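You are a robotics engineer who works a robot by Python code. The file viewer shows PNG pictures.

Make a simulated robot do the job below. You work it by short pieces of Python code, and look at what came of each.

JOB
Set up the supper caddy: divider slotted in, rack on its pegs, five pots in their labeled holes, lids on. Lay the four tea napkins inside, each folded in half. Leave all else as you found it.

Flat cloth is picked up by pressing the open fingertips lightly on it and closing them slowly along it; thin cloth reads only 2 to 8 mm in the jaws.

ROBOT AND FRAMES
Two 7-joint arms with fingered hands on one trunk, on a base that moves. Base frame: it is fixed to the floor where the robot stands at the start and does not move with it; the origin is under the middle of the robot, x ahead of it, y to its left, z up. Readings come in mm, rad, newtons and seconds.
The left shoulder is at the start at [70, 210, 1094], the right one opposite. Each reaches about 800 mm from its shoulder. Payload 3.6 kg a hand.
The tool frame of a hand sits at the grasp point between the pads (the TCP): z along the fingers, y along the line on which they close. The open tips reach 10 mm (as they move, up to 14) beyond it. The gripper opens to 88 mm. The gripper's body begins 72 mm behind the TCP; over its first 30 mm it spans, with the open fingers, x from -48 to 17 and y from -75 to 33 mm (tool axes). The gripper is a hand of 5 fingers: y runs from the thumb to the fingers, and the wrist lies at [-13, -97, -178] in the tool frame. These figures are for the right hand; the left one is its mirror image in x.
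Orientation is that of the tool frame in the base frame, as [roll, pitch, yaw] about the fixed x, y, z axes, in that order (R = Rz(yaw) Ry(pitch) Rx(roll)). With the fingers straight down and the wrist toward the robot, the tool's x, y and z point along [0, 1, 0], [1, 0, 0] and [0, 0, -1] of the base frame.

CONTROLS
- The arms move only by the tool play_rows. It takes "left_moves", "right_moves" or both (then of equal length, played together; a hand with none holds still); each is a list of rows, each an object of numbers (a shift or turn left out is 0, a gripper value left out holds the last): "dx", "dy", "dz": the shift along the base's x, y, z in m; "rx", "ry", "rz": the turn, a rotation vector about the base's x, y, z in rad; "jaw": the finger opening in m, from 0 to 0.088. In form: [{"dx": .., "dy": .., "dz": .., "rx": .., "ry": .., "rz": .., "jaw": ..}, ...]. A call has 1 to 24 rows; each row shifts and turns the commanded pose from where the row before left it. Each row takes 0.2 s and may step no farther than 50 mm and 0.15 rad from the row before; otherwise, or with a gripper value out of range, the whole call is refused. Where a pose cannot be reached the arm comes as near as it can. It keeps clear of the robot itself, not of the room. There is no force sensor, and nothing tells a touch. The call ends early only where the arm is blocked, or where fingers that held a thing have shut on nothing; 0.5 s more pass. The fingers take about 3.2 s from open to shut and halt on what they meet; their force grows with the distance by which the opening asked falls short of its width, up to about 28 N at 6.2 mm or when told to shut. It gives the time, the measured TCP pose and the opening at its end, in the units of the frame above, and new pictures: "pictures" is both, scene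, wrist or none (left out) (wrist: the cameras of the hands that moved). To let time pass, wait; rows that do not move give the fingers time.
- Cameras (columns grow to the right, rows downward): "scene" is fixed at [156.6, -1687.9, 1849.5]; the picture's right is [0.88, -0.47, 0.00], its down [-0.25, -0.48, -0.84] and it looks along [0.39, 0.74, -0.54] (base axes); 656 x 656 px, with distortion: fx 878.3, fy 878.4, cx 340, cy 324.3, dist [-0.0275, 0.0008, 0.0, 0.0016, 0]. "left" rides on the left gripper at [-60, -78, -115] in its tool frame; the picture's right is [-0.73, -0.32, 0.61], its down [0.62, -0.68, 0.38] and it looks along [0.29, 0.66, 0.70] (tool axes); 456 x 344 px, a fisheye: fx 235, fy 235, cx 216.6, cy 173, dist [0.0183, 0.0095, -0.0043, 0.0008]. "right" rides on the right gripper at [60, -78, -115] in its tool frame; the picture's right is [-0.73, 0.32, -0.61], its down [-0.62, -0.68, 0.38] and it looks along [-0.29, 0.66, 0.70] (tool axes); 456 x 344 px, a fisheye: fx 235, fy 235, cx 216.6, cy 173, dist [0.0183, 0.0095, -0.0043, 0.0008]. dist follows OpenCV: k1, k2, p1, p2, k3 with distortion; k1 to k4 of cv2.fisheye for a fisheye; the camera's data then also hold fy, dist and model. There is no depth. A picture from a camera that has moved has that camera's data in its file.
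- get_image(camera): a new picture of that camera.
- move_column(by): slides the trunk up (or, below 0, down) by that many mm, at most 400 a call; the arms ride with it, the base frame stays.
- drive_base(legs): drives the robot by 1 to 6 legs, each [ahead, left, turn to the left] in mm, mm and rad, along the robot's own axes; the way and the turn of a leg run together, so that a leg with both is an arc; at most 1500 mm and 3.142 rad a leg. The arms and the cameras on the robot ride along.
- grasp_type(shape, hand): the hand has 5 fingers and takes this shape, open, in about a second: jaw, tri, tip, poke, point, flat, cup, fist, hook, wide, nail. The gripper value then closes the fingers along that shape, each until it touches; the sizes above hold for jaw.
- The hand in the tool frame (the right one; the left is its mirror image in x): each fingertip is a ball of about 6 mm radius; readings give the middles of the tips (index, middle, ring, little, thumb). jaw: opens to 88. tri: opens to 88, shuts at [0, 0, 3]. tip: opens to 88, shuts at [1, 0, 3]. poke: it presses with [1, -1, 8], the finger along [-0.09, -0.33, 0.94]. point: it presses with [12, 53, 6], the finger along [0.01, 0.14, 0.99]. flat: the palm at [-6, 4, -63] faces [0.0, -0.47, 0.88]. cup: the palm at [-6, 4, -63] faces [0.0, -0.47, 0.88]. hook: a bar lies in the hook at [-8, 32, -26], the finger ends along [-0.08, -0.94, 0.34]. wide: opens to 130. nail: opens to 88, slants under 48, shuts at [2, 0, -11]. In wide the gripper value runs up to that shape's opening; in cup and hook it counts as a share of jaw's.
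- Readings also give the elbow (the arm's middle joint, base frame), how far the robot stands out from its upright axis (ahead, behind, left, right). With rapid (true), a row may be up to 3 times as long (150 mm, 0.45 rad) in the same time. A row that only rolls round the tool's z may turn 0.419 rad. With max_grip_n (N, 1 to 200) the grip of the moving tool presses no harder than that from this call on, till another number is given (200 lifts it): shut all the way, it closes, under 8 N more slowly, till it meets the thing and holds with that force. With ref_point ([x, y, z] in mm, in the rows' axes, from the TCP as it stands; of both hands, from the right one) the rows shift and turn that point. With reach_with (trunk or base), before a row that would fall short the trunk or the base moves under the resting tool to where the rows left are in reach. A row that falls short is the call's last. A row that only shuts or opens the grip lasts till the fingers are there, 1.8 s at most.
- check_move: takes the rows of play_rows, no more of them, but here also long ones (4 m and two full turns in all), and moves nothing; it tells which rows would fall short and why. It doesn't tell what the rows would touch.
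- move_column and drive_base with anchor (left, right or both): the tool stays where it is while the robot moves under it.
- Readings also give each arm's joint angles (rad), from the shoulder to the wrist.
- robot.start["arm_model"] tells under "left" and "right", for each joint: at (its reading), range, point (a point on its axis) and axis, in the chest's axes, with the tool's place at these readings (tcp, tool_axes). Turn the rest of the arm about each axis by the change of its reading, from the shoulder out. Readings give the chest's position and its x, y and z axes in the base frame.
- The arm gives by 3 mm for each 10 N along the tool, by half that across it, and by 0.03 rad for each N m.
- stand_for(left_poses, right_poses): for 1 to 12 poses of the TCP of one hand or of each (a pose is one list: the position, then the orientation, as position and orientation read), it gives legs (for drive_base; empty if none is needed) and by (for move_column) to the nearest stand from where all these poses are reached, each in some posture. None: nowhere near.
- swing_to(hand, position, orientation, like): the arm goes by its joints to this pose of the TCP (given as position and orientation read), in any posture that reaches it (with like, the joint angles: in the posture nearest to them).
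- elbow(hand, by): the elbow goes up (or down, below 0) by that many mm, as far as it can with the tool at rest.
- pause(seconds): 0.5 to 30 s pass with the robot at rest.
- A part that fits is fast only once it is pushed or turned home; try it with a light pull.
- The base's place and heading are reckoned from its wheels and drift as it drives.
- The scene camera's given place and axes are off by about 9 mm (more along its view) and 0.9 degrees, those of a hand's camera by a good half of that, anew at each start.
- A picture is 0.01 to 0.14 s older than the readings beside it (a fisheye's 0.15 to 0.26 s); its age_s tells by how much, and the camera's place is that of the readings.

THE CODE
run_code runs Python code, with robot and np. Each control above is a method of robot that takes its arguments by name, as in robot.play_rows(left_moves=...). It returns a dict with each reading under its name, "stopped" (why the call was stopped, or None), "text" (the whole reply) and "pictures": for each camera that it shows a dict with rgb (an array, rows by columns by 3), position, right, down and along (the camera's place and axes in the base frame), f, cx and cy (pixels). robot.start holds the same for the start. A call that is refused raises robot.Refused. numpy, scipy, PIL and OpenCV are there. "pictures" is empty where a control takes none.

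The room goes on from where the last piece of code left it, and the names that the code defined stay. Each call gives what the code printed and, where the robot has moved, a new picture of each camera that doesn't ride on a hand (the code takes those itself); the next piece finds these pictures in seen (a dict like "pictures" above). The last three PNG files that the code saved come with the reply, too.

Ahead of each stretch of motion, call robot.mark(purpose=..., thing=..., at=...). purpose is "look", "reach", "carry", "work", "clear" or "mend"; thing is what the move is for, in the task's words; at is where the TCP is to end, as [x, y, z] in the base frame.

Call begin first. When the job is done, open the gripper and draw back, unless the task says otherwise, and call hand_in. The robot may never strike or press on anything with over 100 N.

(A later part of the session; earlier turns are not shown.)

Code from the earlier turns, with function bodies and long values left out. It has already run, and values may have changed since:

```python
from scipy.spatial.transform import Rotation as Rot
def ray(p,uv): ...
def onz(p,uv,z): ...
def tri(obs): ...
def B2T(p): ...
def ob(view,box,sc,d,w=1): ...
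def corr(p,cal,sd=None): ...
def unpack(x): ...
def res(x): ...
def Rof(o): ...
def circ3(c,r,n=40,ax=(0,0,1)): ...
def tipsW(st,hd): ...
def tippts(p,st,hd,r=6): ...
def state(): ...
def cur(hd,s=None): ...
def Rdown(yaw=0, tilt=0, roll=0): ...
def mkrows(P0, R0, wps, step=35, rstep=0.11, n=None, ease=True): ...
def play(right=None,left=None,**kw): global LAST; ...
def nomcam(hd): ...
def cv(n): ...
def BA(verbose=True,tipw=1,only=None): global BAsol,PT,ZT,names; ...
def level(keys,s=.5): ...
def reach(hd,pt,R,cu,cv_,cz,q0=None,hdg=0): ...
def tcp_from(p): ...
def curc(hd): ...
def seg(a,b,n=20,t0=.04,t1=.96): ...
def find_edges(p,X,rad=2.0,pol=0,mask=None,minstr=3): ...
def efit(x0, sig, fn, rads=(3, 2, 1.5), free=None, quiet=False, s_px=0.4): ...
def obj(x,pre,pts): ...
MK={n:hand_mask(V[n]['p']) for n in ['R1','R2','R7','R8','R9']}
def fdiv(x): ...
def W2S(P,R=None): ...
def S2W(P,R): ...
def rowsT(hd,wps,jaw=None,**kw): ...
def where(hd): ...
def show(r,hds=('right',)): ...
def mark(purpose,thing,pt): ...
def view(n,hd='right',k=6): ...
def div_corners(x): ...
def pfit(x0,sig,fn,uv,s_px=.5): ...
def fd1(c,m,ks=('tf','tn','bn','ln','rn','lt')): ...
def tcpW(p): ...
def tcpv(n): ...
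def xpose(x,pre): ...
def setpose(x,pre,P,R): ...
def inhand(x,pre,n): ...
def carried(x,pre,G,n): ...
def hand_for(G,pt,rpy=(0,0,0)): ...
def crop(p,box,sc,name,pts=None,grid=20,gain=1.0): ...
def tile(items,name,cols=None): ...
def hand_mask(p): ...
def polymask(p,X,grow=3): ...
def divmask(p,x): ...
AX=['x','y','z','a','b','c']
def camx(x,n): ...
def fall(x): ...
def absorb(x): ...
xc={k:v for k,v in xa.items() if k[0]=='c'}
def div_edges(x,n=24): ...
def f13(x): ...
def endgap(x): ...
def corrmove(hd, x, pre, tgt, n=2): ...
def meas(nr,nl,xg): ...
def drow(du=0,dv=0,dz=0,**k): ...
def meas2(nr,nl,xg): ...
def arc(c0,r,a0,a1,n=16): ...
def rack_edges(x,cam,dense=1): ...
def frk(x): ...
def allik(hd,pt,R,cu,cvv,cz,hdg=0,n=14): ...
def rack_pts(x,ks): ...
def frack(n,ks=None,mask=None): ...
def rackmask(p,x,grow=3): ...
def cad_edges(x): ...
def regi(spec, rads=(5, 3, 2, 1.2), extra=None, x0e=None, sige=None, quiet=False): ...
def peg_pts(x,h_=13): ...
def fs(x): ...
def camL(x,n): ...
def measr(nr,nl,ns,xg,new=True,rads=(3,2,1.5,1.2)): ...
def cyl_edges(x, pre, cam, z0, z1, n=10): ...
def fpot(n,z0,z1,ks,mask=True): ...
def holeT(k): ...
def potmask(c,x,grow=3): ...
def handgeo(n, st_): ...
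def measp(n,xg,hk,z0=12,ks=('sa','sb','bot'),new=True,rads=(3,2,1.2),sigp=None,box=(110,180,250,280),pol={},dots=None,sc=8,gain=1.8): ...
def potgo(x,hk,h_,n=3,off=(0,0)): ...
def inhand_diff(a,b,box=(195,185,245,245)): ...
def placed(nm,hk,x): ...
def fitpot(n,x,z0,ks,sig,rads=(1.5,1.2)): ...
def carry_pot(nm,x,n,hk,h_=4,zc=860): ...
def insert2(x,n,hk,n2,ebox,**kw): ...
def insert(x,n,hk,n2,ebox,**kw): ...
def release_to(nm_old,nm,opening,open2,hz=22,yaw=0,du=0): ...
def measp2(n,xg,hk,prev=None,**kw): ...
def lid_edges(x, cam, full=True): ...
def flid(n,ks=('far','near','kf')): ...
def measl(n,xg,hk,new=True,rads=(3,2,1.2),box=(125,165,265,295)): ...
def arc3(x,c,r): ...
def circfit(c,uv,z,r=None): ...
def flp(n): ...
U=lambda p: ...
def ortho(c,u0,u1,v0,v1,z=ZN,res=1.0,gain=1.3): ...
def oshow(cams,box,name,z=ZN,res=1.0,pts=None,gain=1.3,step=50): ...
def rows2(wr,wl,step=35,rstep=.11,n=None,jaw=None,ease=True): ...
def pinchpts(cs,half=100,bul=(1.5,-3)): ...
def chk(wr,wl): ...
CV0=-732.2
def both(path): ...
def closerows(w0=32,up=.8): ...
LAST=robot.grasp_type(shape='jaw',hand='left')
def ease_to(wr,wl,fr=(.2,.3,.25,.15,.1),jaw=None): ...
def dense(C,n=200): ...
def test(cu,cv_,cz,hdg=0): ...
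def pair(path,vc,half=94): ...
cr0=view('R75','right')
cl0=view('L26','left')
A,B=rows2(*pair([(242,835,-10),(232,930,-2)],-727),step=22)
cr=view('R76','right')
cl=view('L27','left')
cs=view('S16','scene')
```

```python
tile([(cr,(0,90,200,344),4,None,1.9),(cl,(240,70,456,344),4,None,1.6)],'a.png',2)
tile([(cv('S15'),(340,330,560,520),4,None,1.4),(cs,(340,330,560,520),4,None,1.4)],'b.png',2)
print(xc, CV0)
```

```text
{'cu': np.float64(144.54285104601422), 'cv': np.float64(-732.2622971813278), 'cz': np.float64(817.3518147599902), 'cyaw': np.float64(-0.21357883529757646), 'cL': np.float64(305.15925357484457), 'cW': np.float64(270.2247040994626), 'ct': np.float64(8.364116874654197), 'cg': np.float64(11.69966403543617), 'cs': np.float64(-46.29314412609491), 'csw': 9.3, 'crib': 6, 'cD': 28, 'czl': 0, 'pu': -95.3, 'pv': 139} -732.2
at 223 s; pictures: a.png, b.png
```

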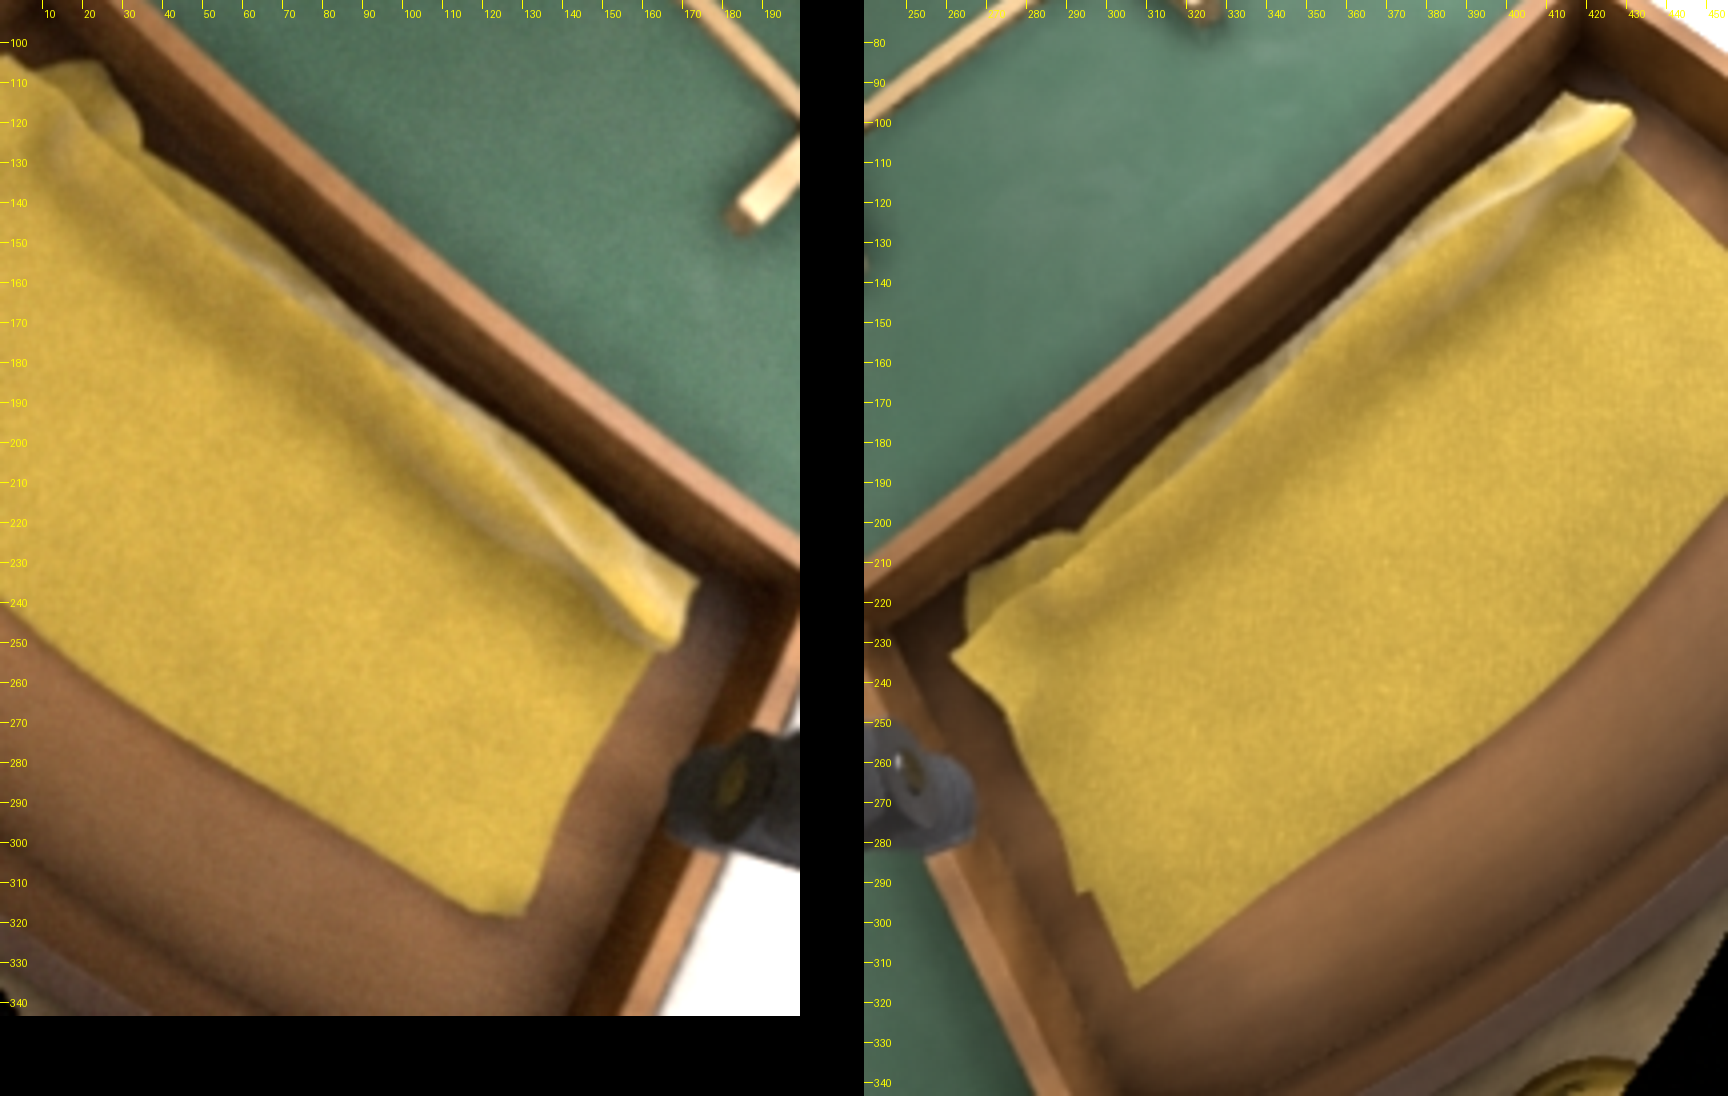

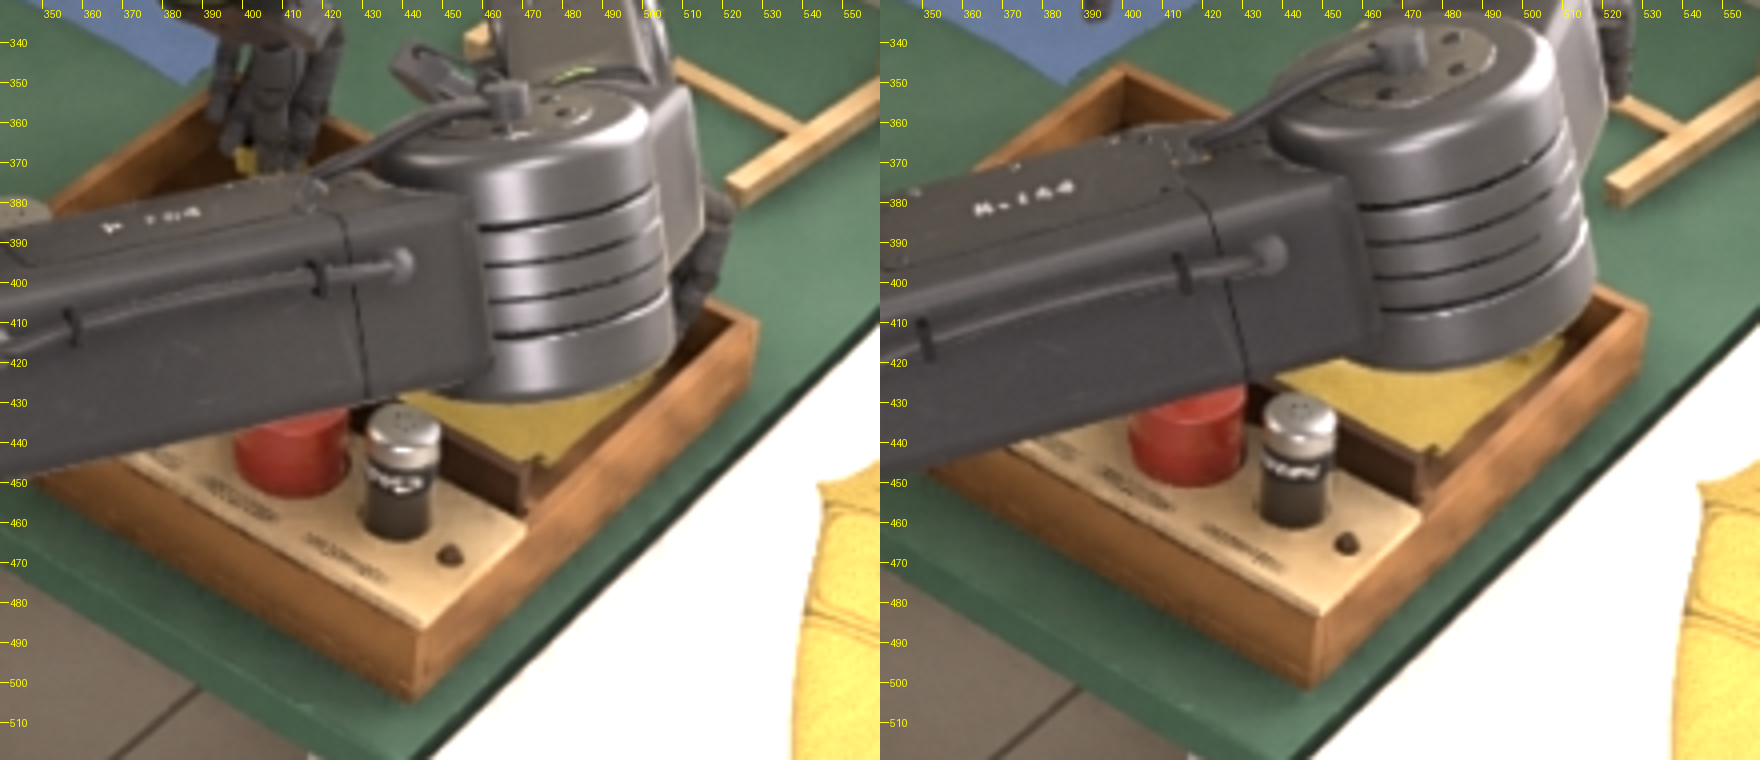

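```python
for nm,a,b in [('crest R end',(166,251),(432,99)),('front R',(174,234),(415,93)),('bulge notch',(35,126.5),(293,202)),('bulge L',(13,107),(266,213)),('crest L end',(2,103),(261,233)),('top/ridge R',(163,252),(429,107))]:
    X,e=tri([(cr,a),(cl,b)]);print(nm,B2T(X).round(1),e)
def regcad(spec):
    def f(x):
        e=cad_edges(x);o=[]
        for n,ks,m in spec:
            c=camx(x,n);o+=[(c,e[k],0,m,n+k) for k in ks]
        return o
    x0=dict(xc);x0['cu']+=10;sig={'cu':6,'cv':4,'cyaw':1.5}
    for n,_,_ in spec:
        for k,s_ in zip(AX,[.5,.5,.5,1.2,1.2,1.2] if n[0]=='R' else [1.,1.,1.,2,2,2]): x0[n+k]=0;sig[n+k]=s_
    return efit(x0,sig,f,rads=(5,3,2,1.2),quiet=False)
x=regcad([('R76',['of','if','oR','iR'],MK['R76']),('L27',['of','if','oL','iL','oR','iR'],MK['L27'])])
print({k:round(float(x[k]),2) for k in('cu','cv','cyaw')})
oshow([cr,cl],(60,320,-900,-560),'b.png',z=817.4,res=.5,gain=1.5,step=20)
```

```text
crest R end [ 241.6 -845.1  816.8] [0.6, 0.6]
front R [ 269.8 -851.3  796.5] [0.1, 0.1]
bulge notch [ 265.2 -654.   797.8] [1.0, 1.0]
bulge L [ 259.4 -628.   820.3] [5.3, 5.3]
crest L end [ 256.3 -604.5  800.9] [0.9, 0.9]
top/ridge R [ 246.9 -851.8  790.3] [0.7, 0.7]
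cu=154.29(0.69) cv=-732.33(0.72) cyaw=0.36(0.10) R76x=0.11(0.47) R76y=-0.39(0.65) R76z=-0.13(0.52) R76a=-0.40(1.26) R76b=-0.56(1.30) R76c=-1.15(1.63) L27x=2.16(0.69) L27y=0.24(0.70) L27z=-0.33(0.63) L27a=-0.05(1.79) L27b=1.42(2.13) L27c=1.51(1.72)
R76of:30 -0.18/0.06 | R76if:30 0.19/0.08 | R76oR:1 0.69/0.00 | R76iR:15 -0.01/0.26 | L27of:30 -0.28/0.06 | L27if:30 0.29/0.10 | L27oL:9 -0.17/0.11 | L27iL:12 0.21/0.21 | L27oR:5 0.29/0.03 | L27iR:6 -0.28/0.04
{'cu': 154.29, 'cv': -732.33, 'cyaw': 0.36}
at 223 s; pictures: b.png
```

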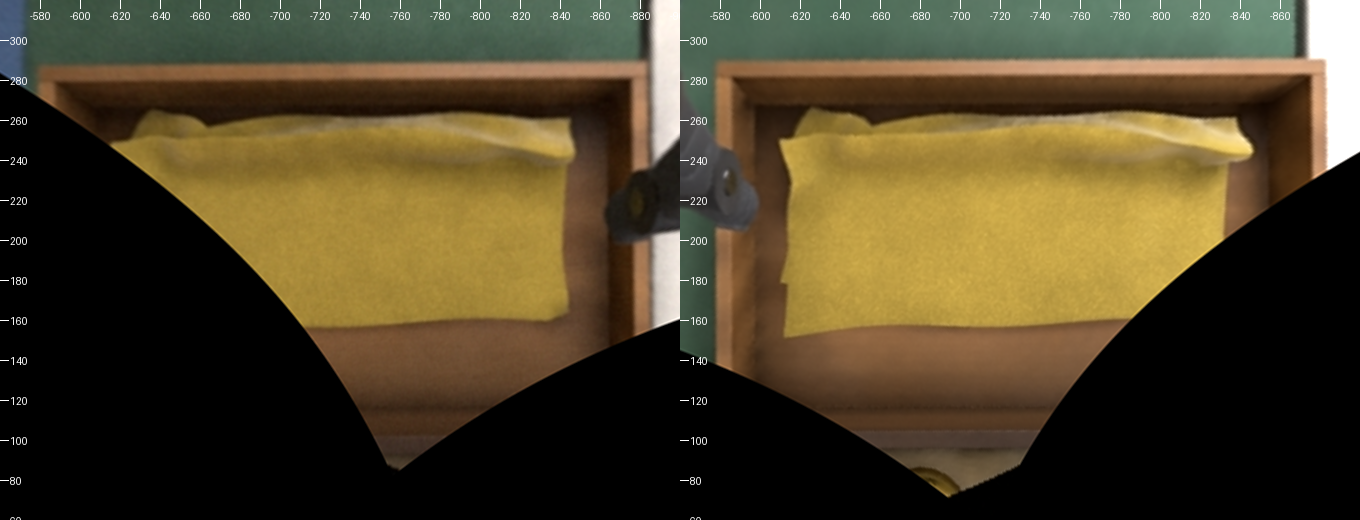

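```python
xc.update({k:x[k] for k in('cu','cv','cyaw')})
mark('mend','yellow tea napkin',[246,-826,804])
A,B=rows2([([245,-826,833],Rdown(0,6))],[([247,-633,833],Rdown(0,4))],n=9)
A[0]['jaw']=.024;B[0]['jaw']=.02
play(right=A,left=B)
cr=view('R77','right');cl=view('L28','left')
def tips(hd):
    P,R=S2W(np.array(LAST[hd+'_position']),Rot.from_euler('xyz',LAST[hd+'_orientation']).as_matrix())
    return np.array([B2T(P+R@np.array(t)) for t in LAST[hd+'_fingertips']]).round(1)
print(tips('right'));print(tips('left'))
tile([(cr,(60,100,330,344),3,None,1.6),(cl,(126,90,396,334),3,None,1.5)],'a.png',2)
```

```text
right T [ 244.6 -825.5  833.4] rpy [-0.26, -6.09, 0.21] w 24.3 stop None t 225.5 chest 1092.3
left T [ 246.7 -633.4  833. ] rpy [0.03, -4.04, -0.13] w 19.8 stop None t 225.5 chest 1092.3
[[ 263.8 -819.2  832. ]
 [ 261.9 -833.9  832. ]
 [ 264.7 -847.5  835.4]
 [ 264.1 -859.7  845. ]
 [ 226.7 -824.2  829.4]]
[[ 261.4 -639.1  830.8]
 [ 261.9 -624.7  830.8]
 [ 263.1 -610.4  833.8]
 [ 263.2 -598.   843. ]
 [ 228.3 -634.1  827.6]]
at 226 s; pictures: scene, a.png
```

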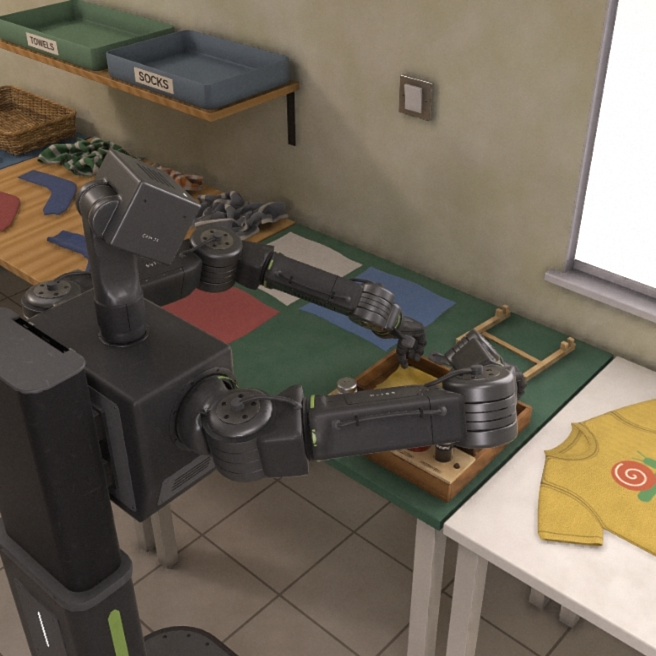

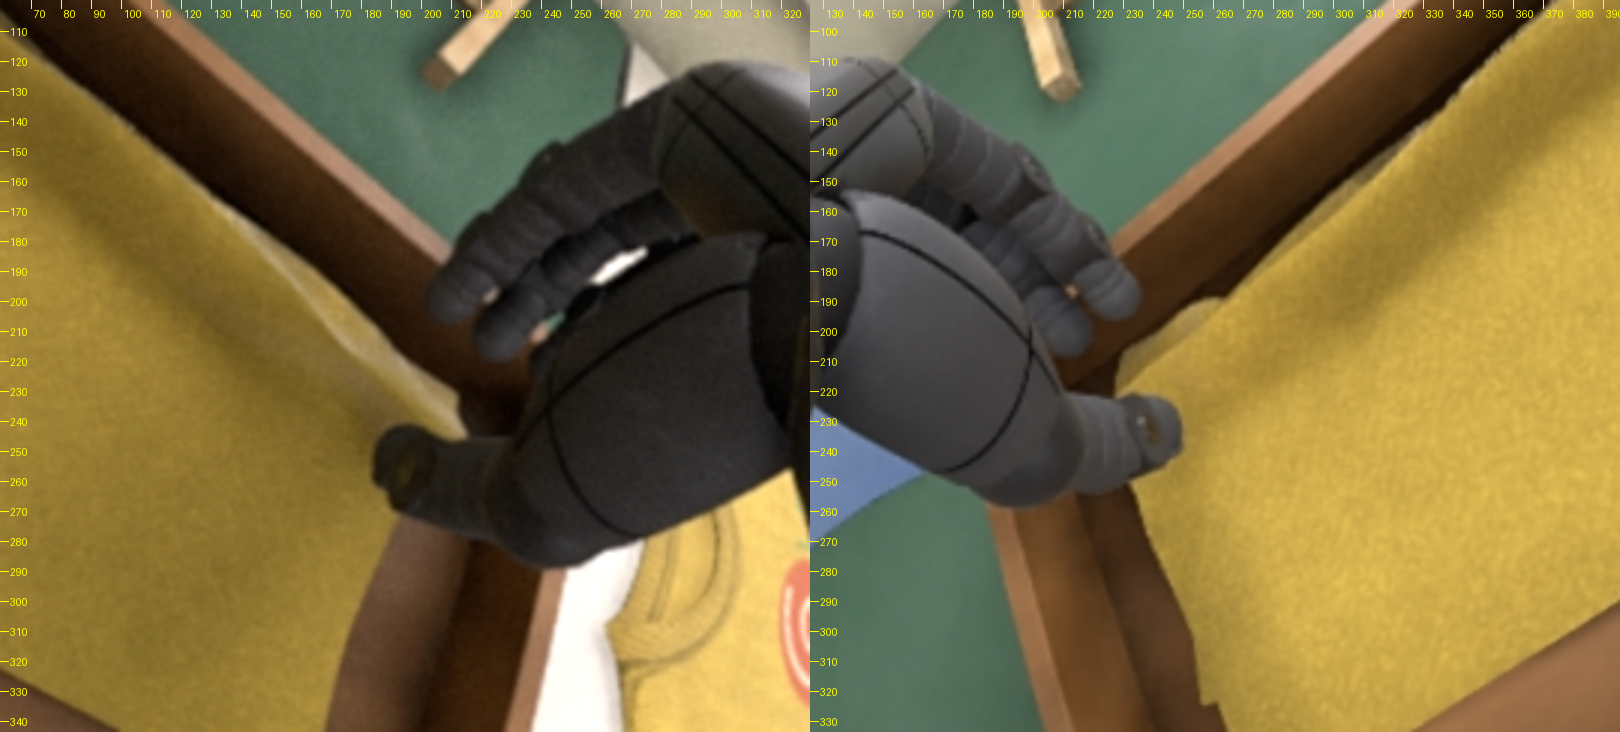

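```python
def onv(c,uv,v):
    d=ray(c,uv)[0];o=B2T(c['position']);dt=B2T(c['position']+d)-o
    return o+dt*(v-o[1])/dt[1]
for nm,uv in [('tip',(211,198)),('DIP back',(217,171)),('PIP back',(240,148)),('mid',(228,163)),('tipback',(204,190))]:
    print(nm,onv(cr,uv,-819.5).round(1))
for nm,uv in [('tip',(228,187)),('DIP back',(222,166)),('PIP back',(200,140))]:
    print(nm,onv(cl,uv,-639).round(1))
```

```text
tip [ 257.2 -819.5  837.4]
DIP back [ 287.5 -819.5  831. ]
PIP back [ 298.2 -819.5  851.3]
mid [ 288.  -819.5  842.3]
tipback [ 272.5 -819.5  823.2]
tip [ 263.8 -639.   827.2]
DIP back [ 290.7 -639.   820.9]
PIP back [ 309.2 -639.   840.1]
at 226 s; pictures: none, as the robot has not moved
```

```python
A,B=rows2([([218,-826,832],Rdown(0,-2))],[([218.5,-635,832],Rdown(0,-2))],n=11,ease=False)
A[0]['jaw']=B[0]['jaw']=.088
dn=[drow(dz=z) for z in (-5,-8,-8,-5,-2)]
play(right=A+dn,left=B+dn)
cr=view('R78','right');cl=view('L29','left')
print(tips('right'));print(tips('left'))
tile([(cr,(60,100,330,344),3,None,1.6),(cl,(126,90,396,334),3,None,1.5)],'a.png',2)
```

```text
right T [ 218.1 -826.7  803.9] rpy [-0.01, 1.99, 0.07] w 86.7 stop None t 229.2 chest 1091.3
left T [ 218.3 -635.3  803.7] rpy [-0.08, 2.0, -0.08] w 81.0 stop None t 229.2 chest 1091.3
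[[ 265.1 -820.8  798.4]
 [ 268.9 -835.1  799.9]
 [ 269.2 -849.9  801.4]
 [ 266.7 -862.7  818.1]
 [ 167.8 -825.4  804.5]]
[[ 265.4 -640.7  799.7]
 [ 268.2 -626.3  799.1]
 [ 267.6 -612.6  801.3]
 [ 264.8 -600.1  817.9]
 [ 167.1 -635.9  804.4]]
at 230 s; pictures: scene, a.png
```

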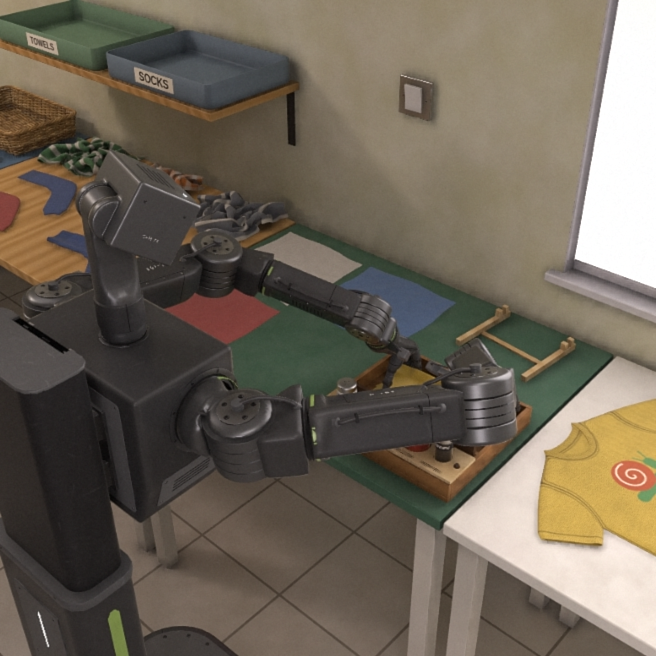

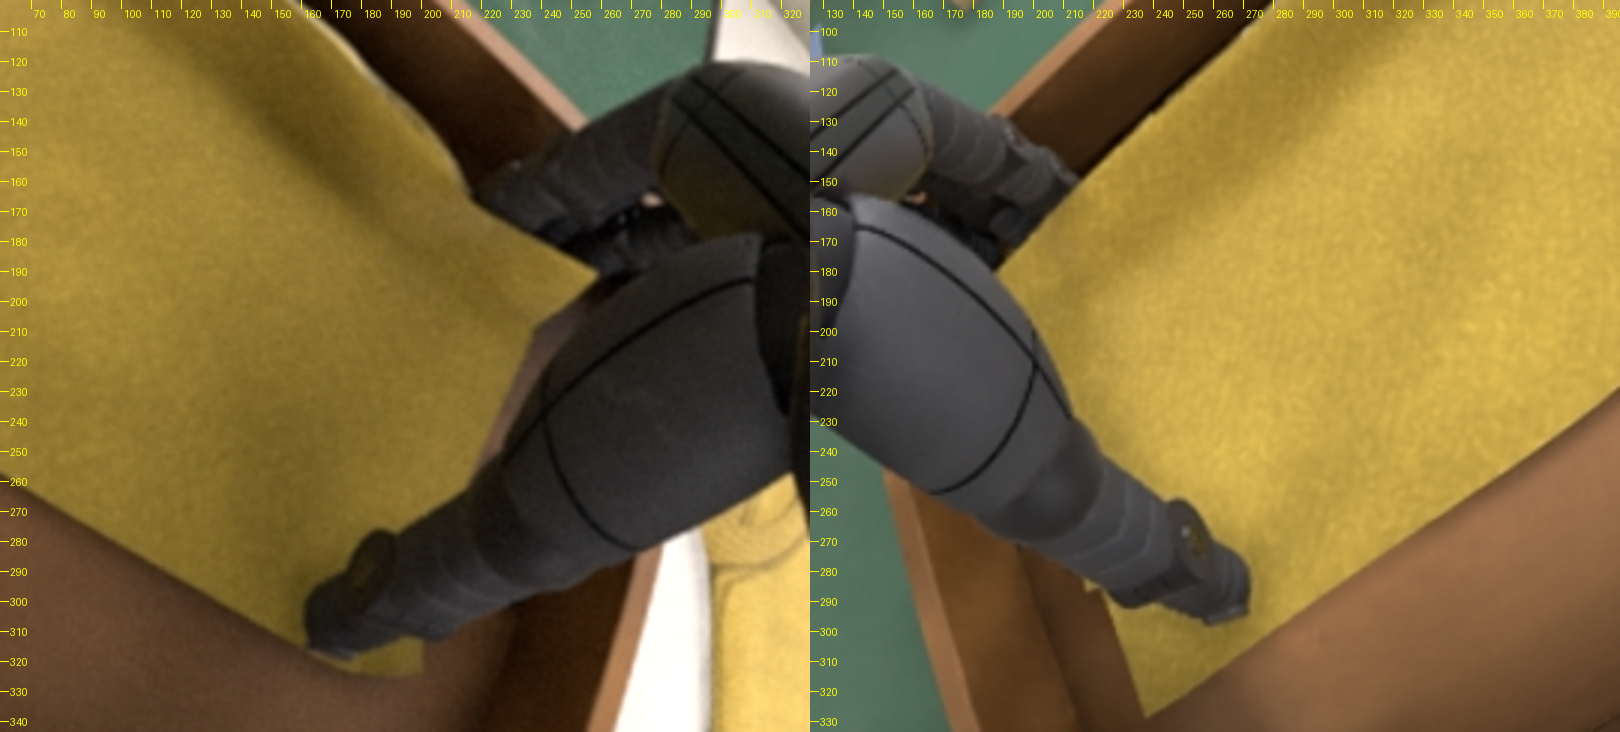

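```python
js=np.linspace(88,14,15)[1:]
us=np.interp(js,[14,30,60,88],[236,231,223,218.3]);du=np.diff(np.r_[218.3,us])
rows=[drow(du=d,jaw=float(j)/1000) for d,j in zip(du,js)]
play(right=rows+[{'jaw':0.0}],left=rows+[{'jaw':0.0}])
cr=view('R79','right');cl=view('L30','left')
print(tips('right'));print(tips('left'))
tile([(cr,(0,0,456,344),1.8,None,1.5),(cl,(0,0,456,344),1.8,None,1.5)],'a.png',2)
oshow([cr,cl],(60,320,-900,-560),'b.png',z=794,res=.5,gain=1.5,step=20)
```

```text
right T [ 235.8 -826.2  804. ] rpy [0.0, 1.98, 0.09] w 1.0 stop None t 238.5 chest 1091.3
left T [ 235.8 -634.9  804.2] rpy [-0.07, 2.0, -0.07] w 0.0 stop None t 238.5 chest 1091.3
[[ 240.8 -817.6  800.7]
 [ 241.9 -834.2  800.3]
 [ 237.2 -847.5  803.1]
 [ 238.7 -859.3  813.4]
 [ 232.8 -825.3  803.9]]
[[ 238.7 -641.1  800. ]
 [ 233.7 -624.5  800.8]
 [ 232.6 -612.1  803.1]
 [ 235.4 -599.4  813.3]
 [ 229.7 -636.1  801.1]]
at 239 s; pictures: scene, a.png, b.png
```

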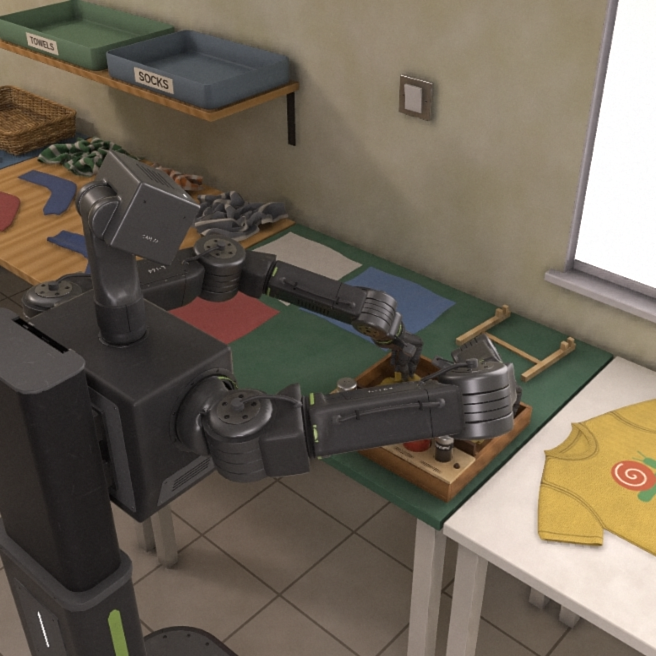

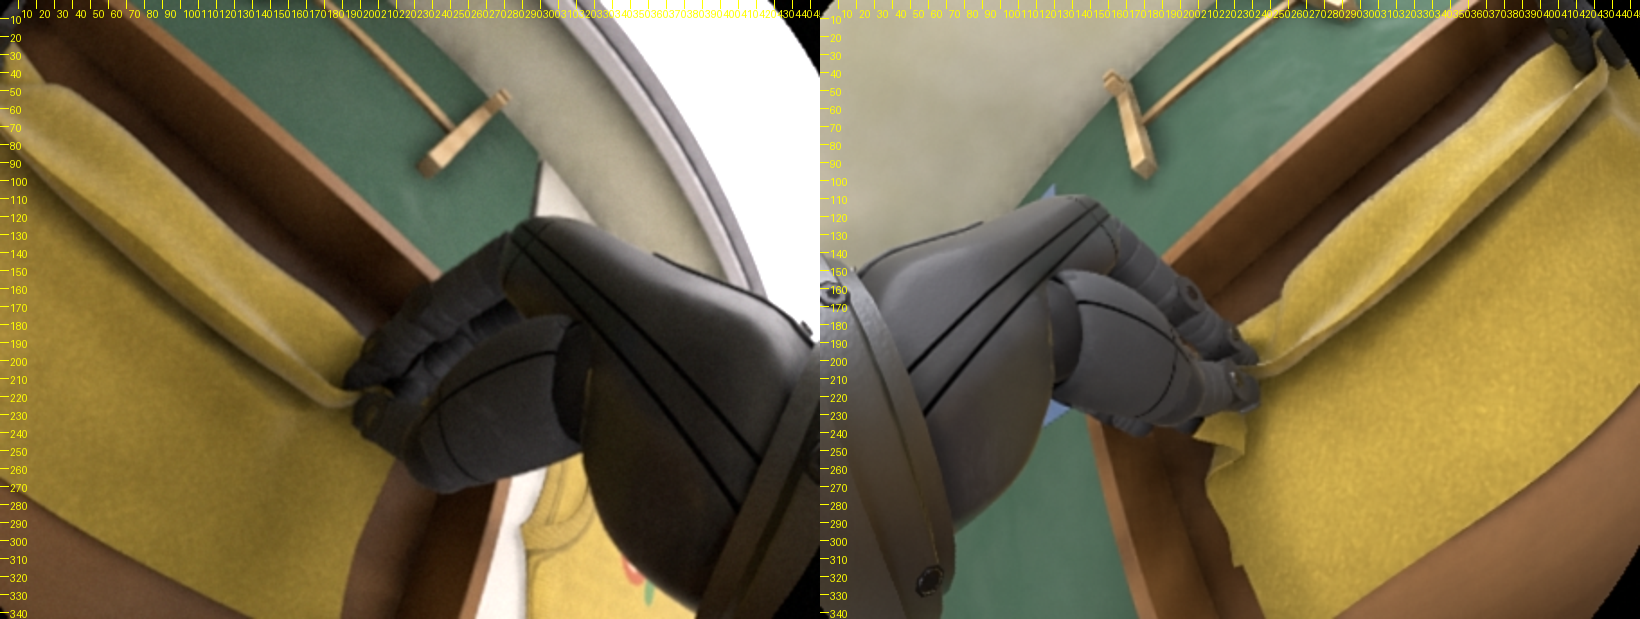

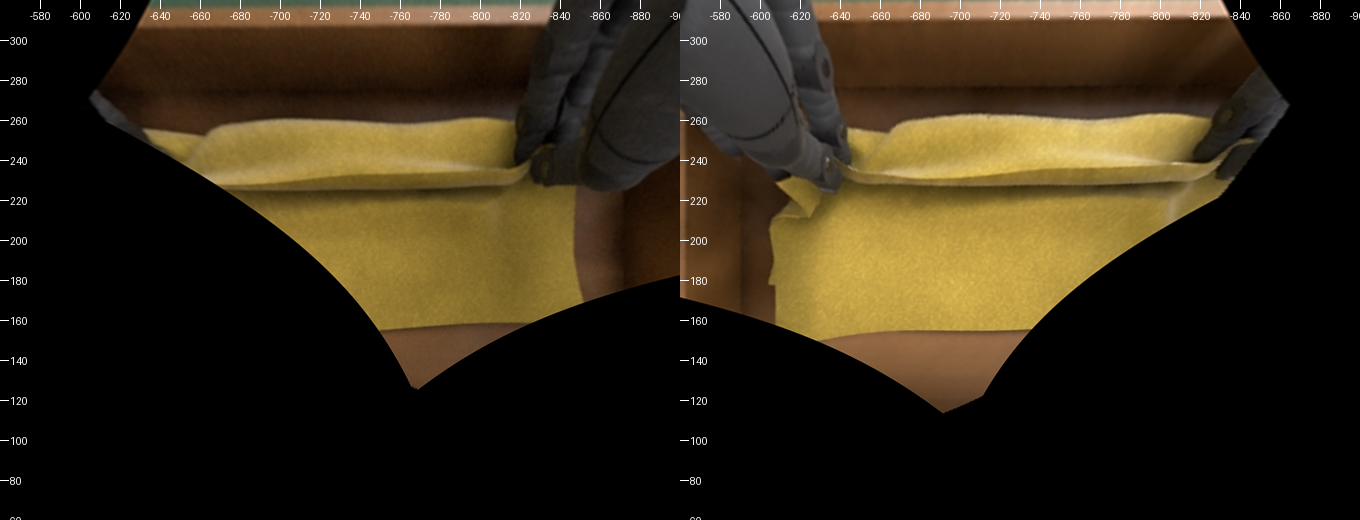

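```python
mark('mend','yellow tea napkin',[160,-828,942])
wr=[([232,-826.5,835],Rdown(0,-3)),([200,-828,895],Rdown(0,-8)),([160,-829,942],Rdown(0,-12))]
wl=[([232,-635,835],Rdown(0,-3)),([200,-636,895],Rdown(0,-8)),([160,-636.5,942],Rdown(0,-12))]
A,B=rows2(wr,wl,step=17);print(len(A))
play(right=A,left=B)
cr=view('R80','right');cl=view('L31','left');cs=view('S17','scene')
tile([(cr,(0,0,456,344),1.8,None,1.5),(cl,(0,0,456,344),1.8,None,1.5)],'a.png',2)
tile([(cs,(320,300,560,520),4,None,1.4)],'b.png',1)
```

```text
11
right T [ 159.7 -829.6  941.8] rpy [0.04, 12.07, -0.21] w 0.0 stop None t 241.3 chest 1091.0
left T [ 160.3 -637.2  941.6] rpy [0.11, 11.93, 0.13] w 0.0 stop None t 241.3 chest 1091.0
at 243 s; pictures: scene, a.png, b.png
```

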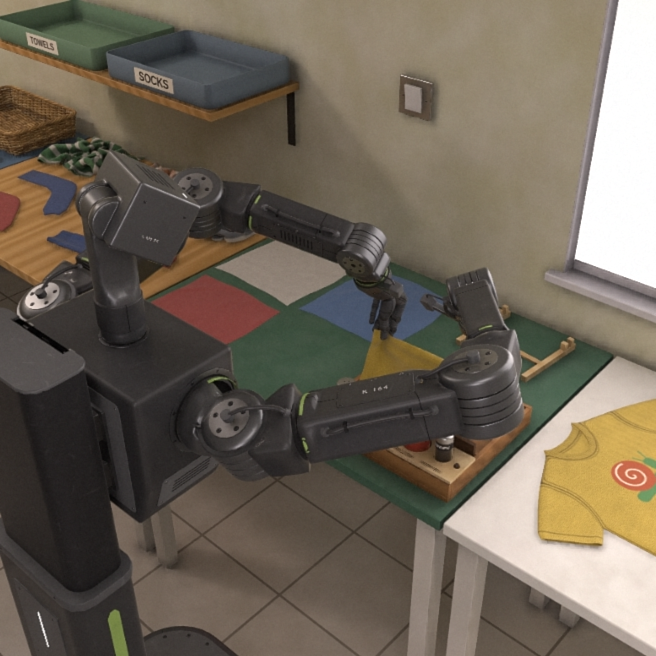

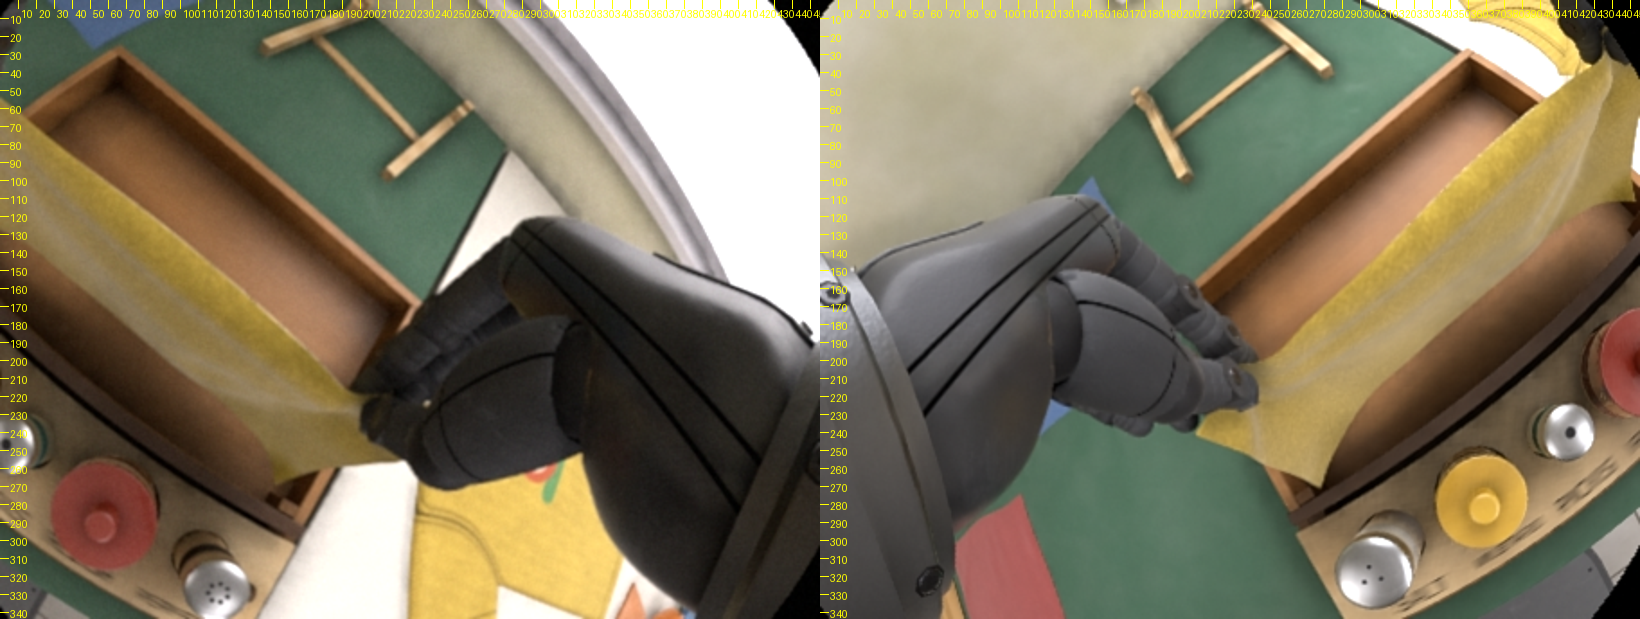

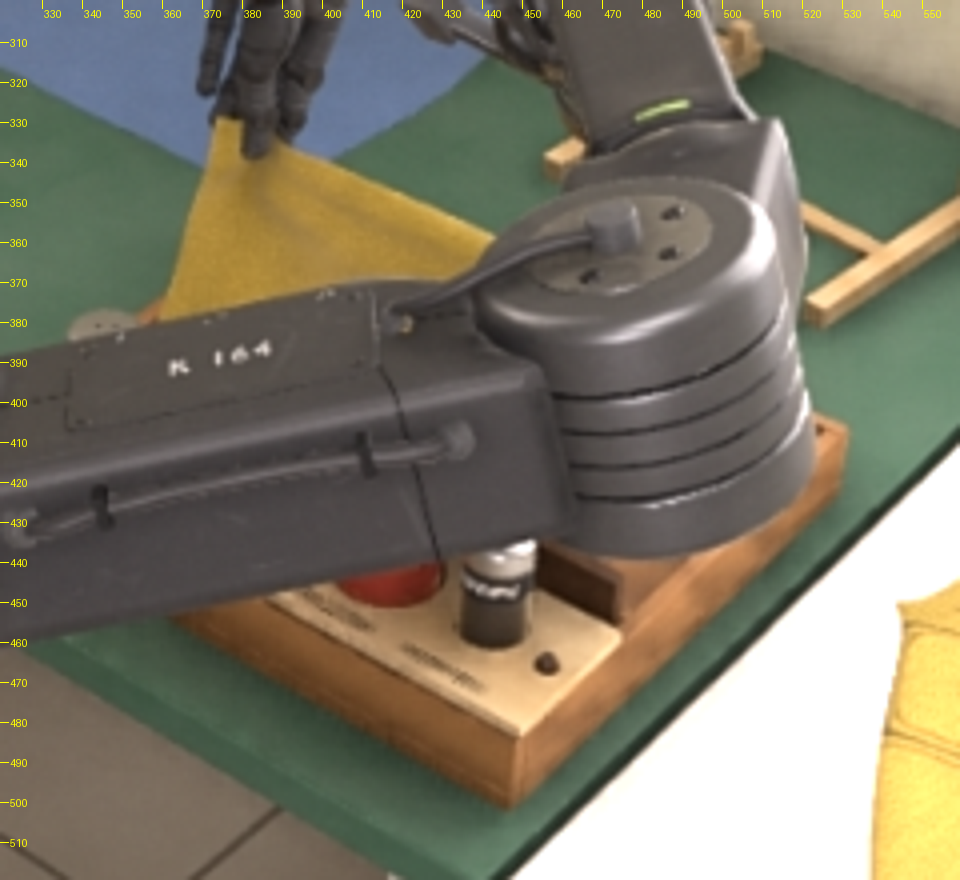

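```python
X,e=tri([(cr,(152.5,269)),(cl,(453,112))]);print(B2T(X).round(1),e)
for z in (850,840,830): print(z,B2T(onz(cl,(279,270),z)).round(1),B2T(onz(cl,(340,182),z)).round(1),B2T(onz(cr,(60,177),z)).round(1))
tile([(cr,(0,100,240,344),3.5,None,1.9),(cl,(216,50,456,294),3.5,None,1.6)],'a.png',2)
path=[(125,934,-18),(98,932,-20),(104,921,-19),(138,901,-15),(171,871,-10),(203,839,-5),(226,816,0),(236,804,4)]
def pair2(path,vr,vl): return [([p[0],vr,p[1]],Rdown(0,p[2])) for p in path],[([p[0],vl,p[1]],Rdown(0,p[2])) for p in path]
chk(*pair2(path,-829.5,-637))
```

```text
[ 123.7 -848.3  841.9] [0.5, 0.5]
850 [ 114.2 -616.6  850. ] [ 148.  -708.7  850. ] [ 140.  -731.7  850. ]
840 [ 114.6 -613.3  840. ] [ 149.9 -709.6  840. ] [ 141.2 -729.6  840. ]
830 [ 114.9 -610.   830. ] [ 151.8 -710.5  830. ] [ 142.3 -727.6  830. ]
every row is in reach
at 243 s; pictures: scene, a.png
```

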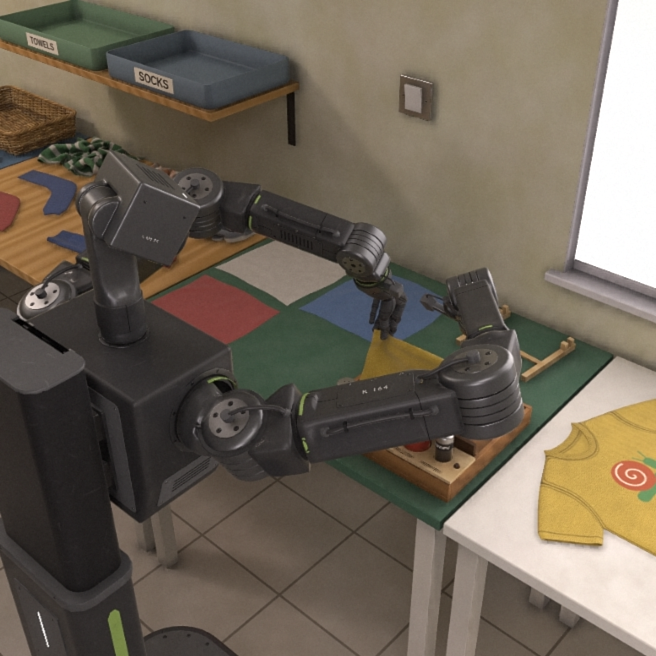

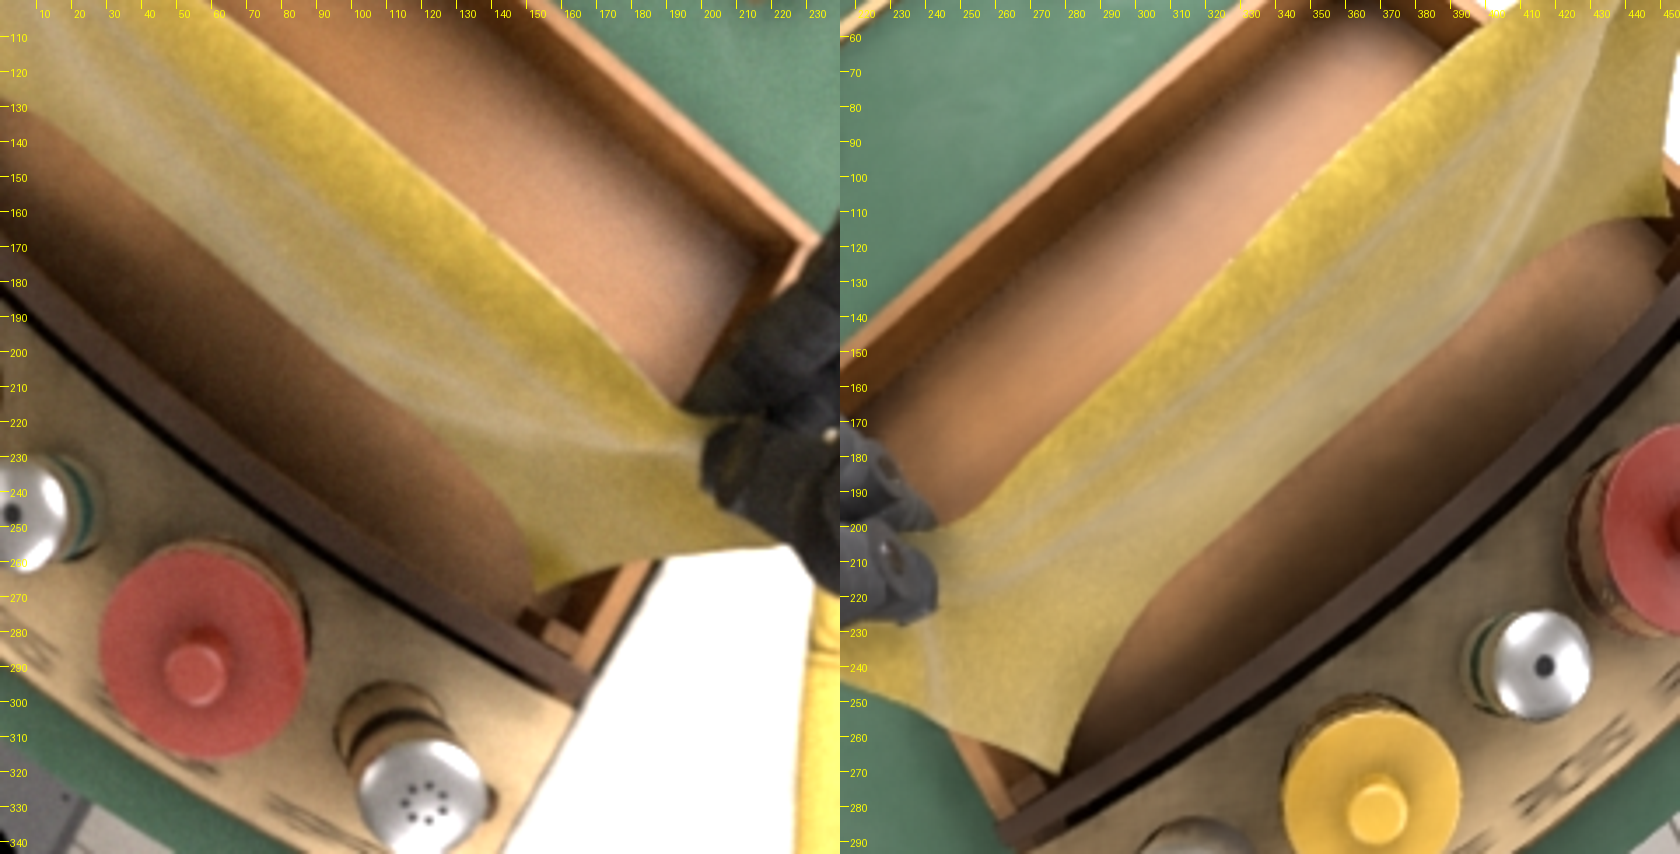

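```python
mark('mend','yellow tea napkin',[236,-829,805])
A,B=rows2(*pair2([(128,941,-17),(100,940,-20)],-829.5,-637),step=16)
play(right=A,left=B)
cr0=view('R81','right');cl0=view('L32','left')
path=[(106,927,-20),(140,908,-16),(173,879,-11),(203,850,-6),(226,822,-1),(236,807,4)]
A,B=rows2(*pair2(path,-829.5,-637),step=15);print(len(A))
play(right=A,left=B)
cr=view('R82','right');cl=view('L33','left')
print(tips('right'));print(tips('left'))
tile([(cr0,(0,0,456,344),1.8,None,1.5),(cl0,(0,0,456,344),1.8,None,1.5),(cr,(0,0,456,344),1.8,None,1.5),(cl,(0,0,456,344),1.8,None,1.5)],'a.png',2)
oshow([cr,cl],(60,320,-900,-560),'b.png',z=794,res=.5,gain=1.5,step=20)
```

```text
right T [  99.8 -829.3  940.7] rpy [0.13, 19.89, -0.01] w 0.0 stop None t 244.5 chest 1091.0
left T [  99.9 -636.8  939.4] rpy [0.05, 19.83, 0.05] w 0.0 stop None t 244.5 chest 1091.0
14
right T [ 236.1 -829.8  806.9] rpy [-0.08, -3.74, 0.03] w 0.0 stop None t 247.9 chest 1090.8
left T [ 235.7 -637.   807.6] rpy [-0.04, -3.52, -0.05] w 0.0 stop None t 247.9 chest 1090.8
[[ 241.2 -821.3  803.1]
 [ 243.1 -837.2  803.5]
 [ 235.3 -851.1  805.5]
 [ 237.7 -864.4  816.3]
 [ 234.1 -829.3  805.3]]
[[ 239.5 -642.9  803.9]
 [ 233.8 -626.7  804. ]
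 [ 232.5 -614.3  806.2]
 [ 234.3 -601.6  816.6]
 [ 230.  -638.   803.6]]
at 248 s; pictures: scene, a.png, b.png
```

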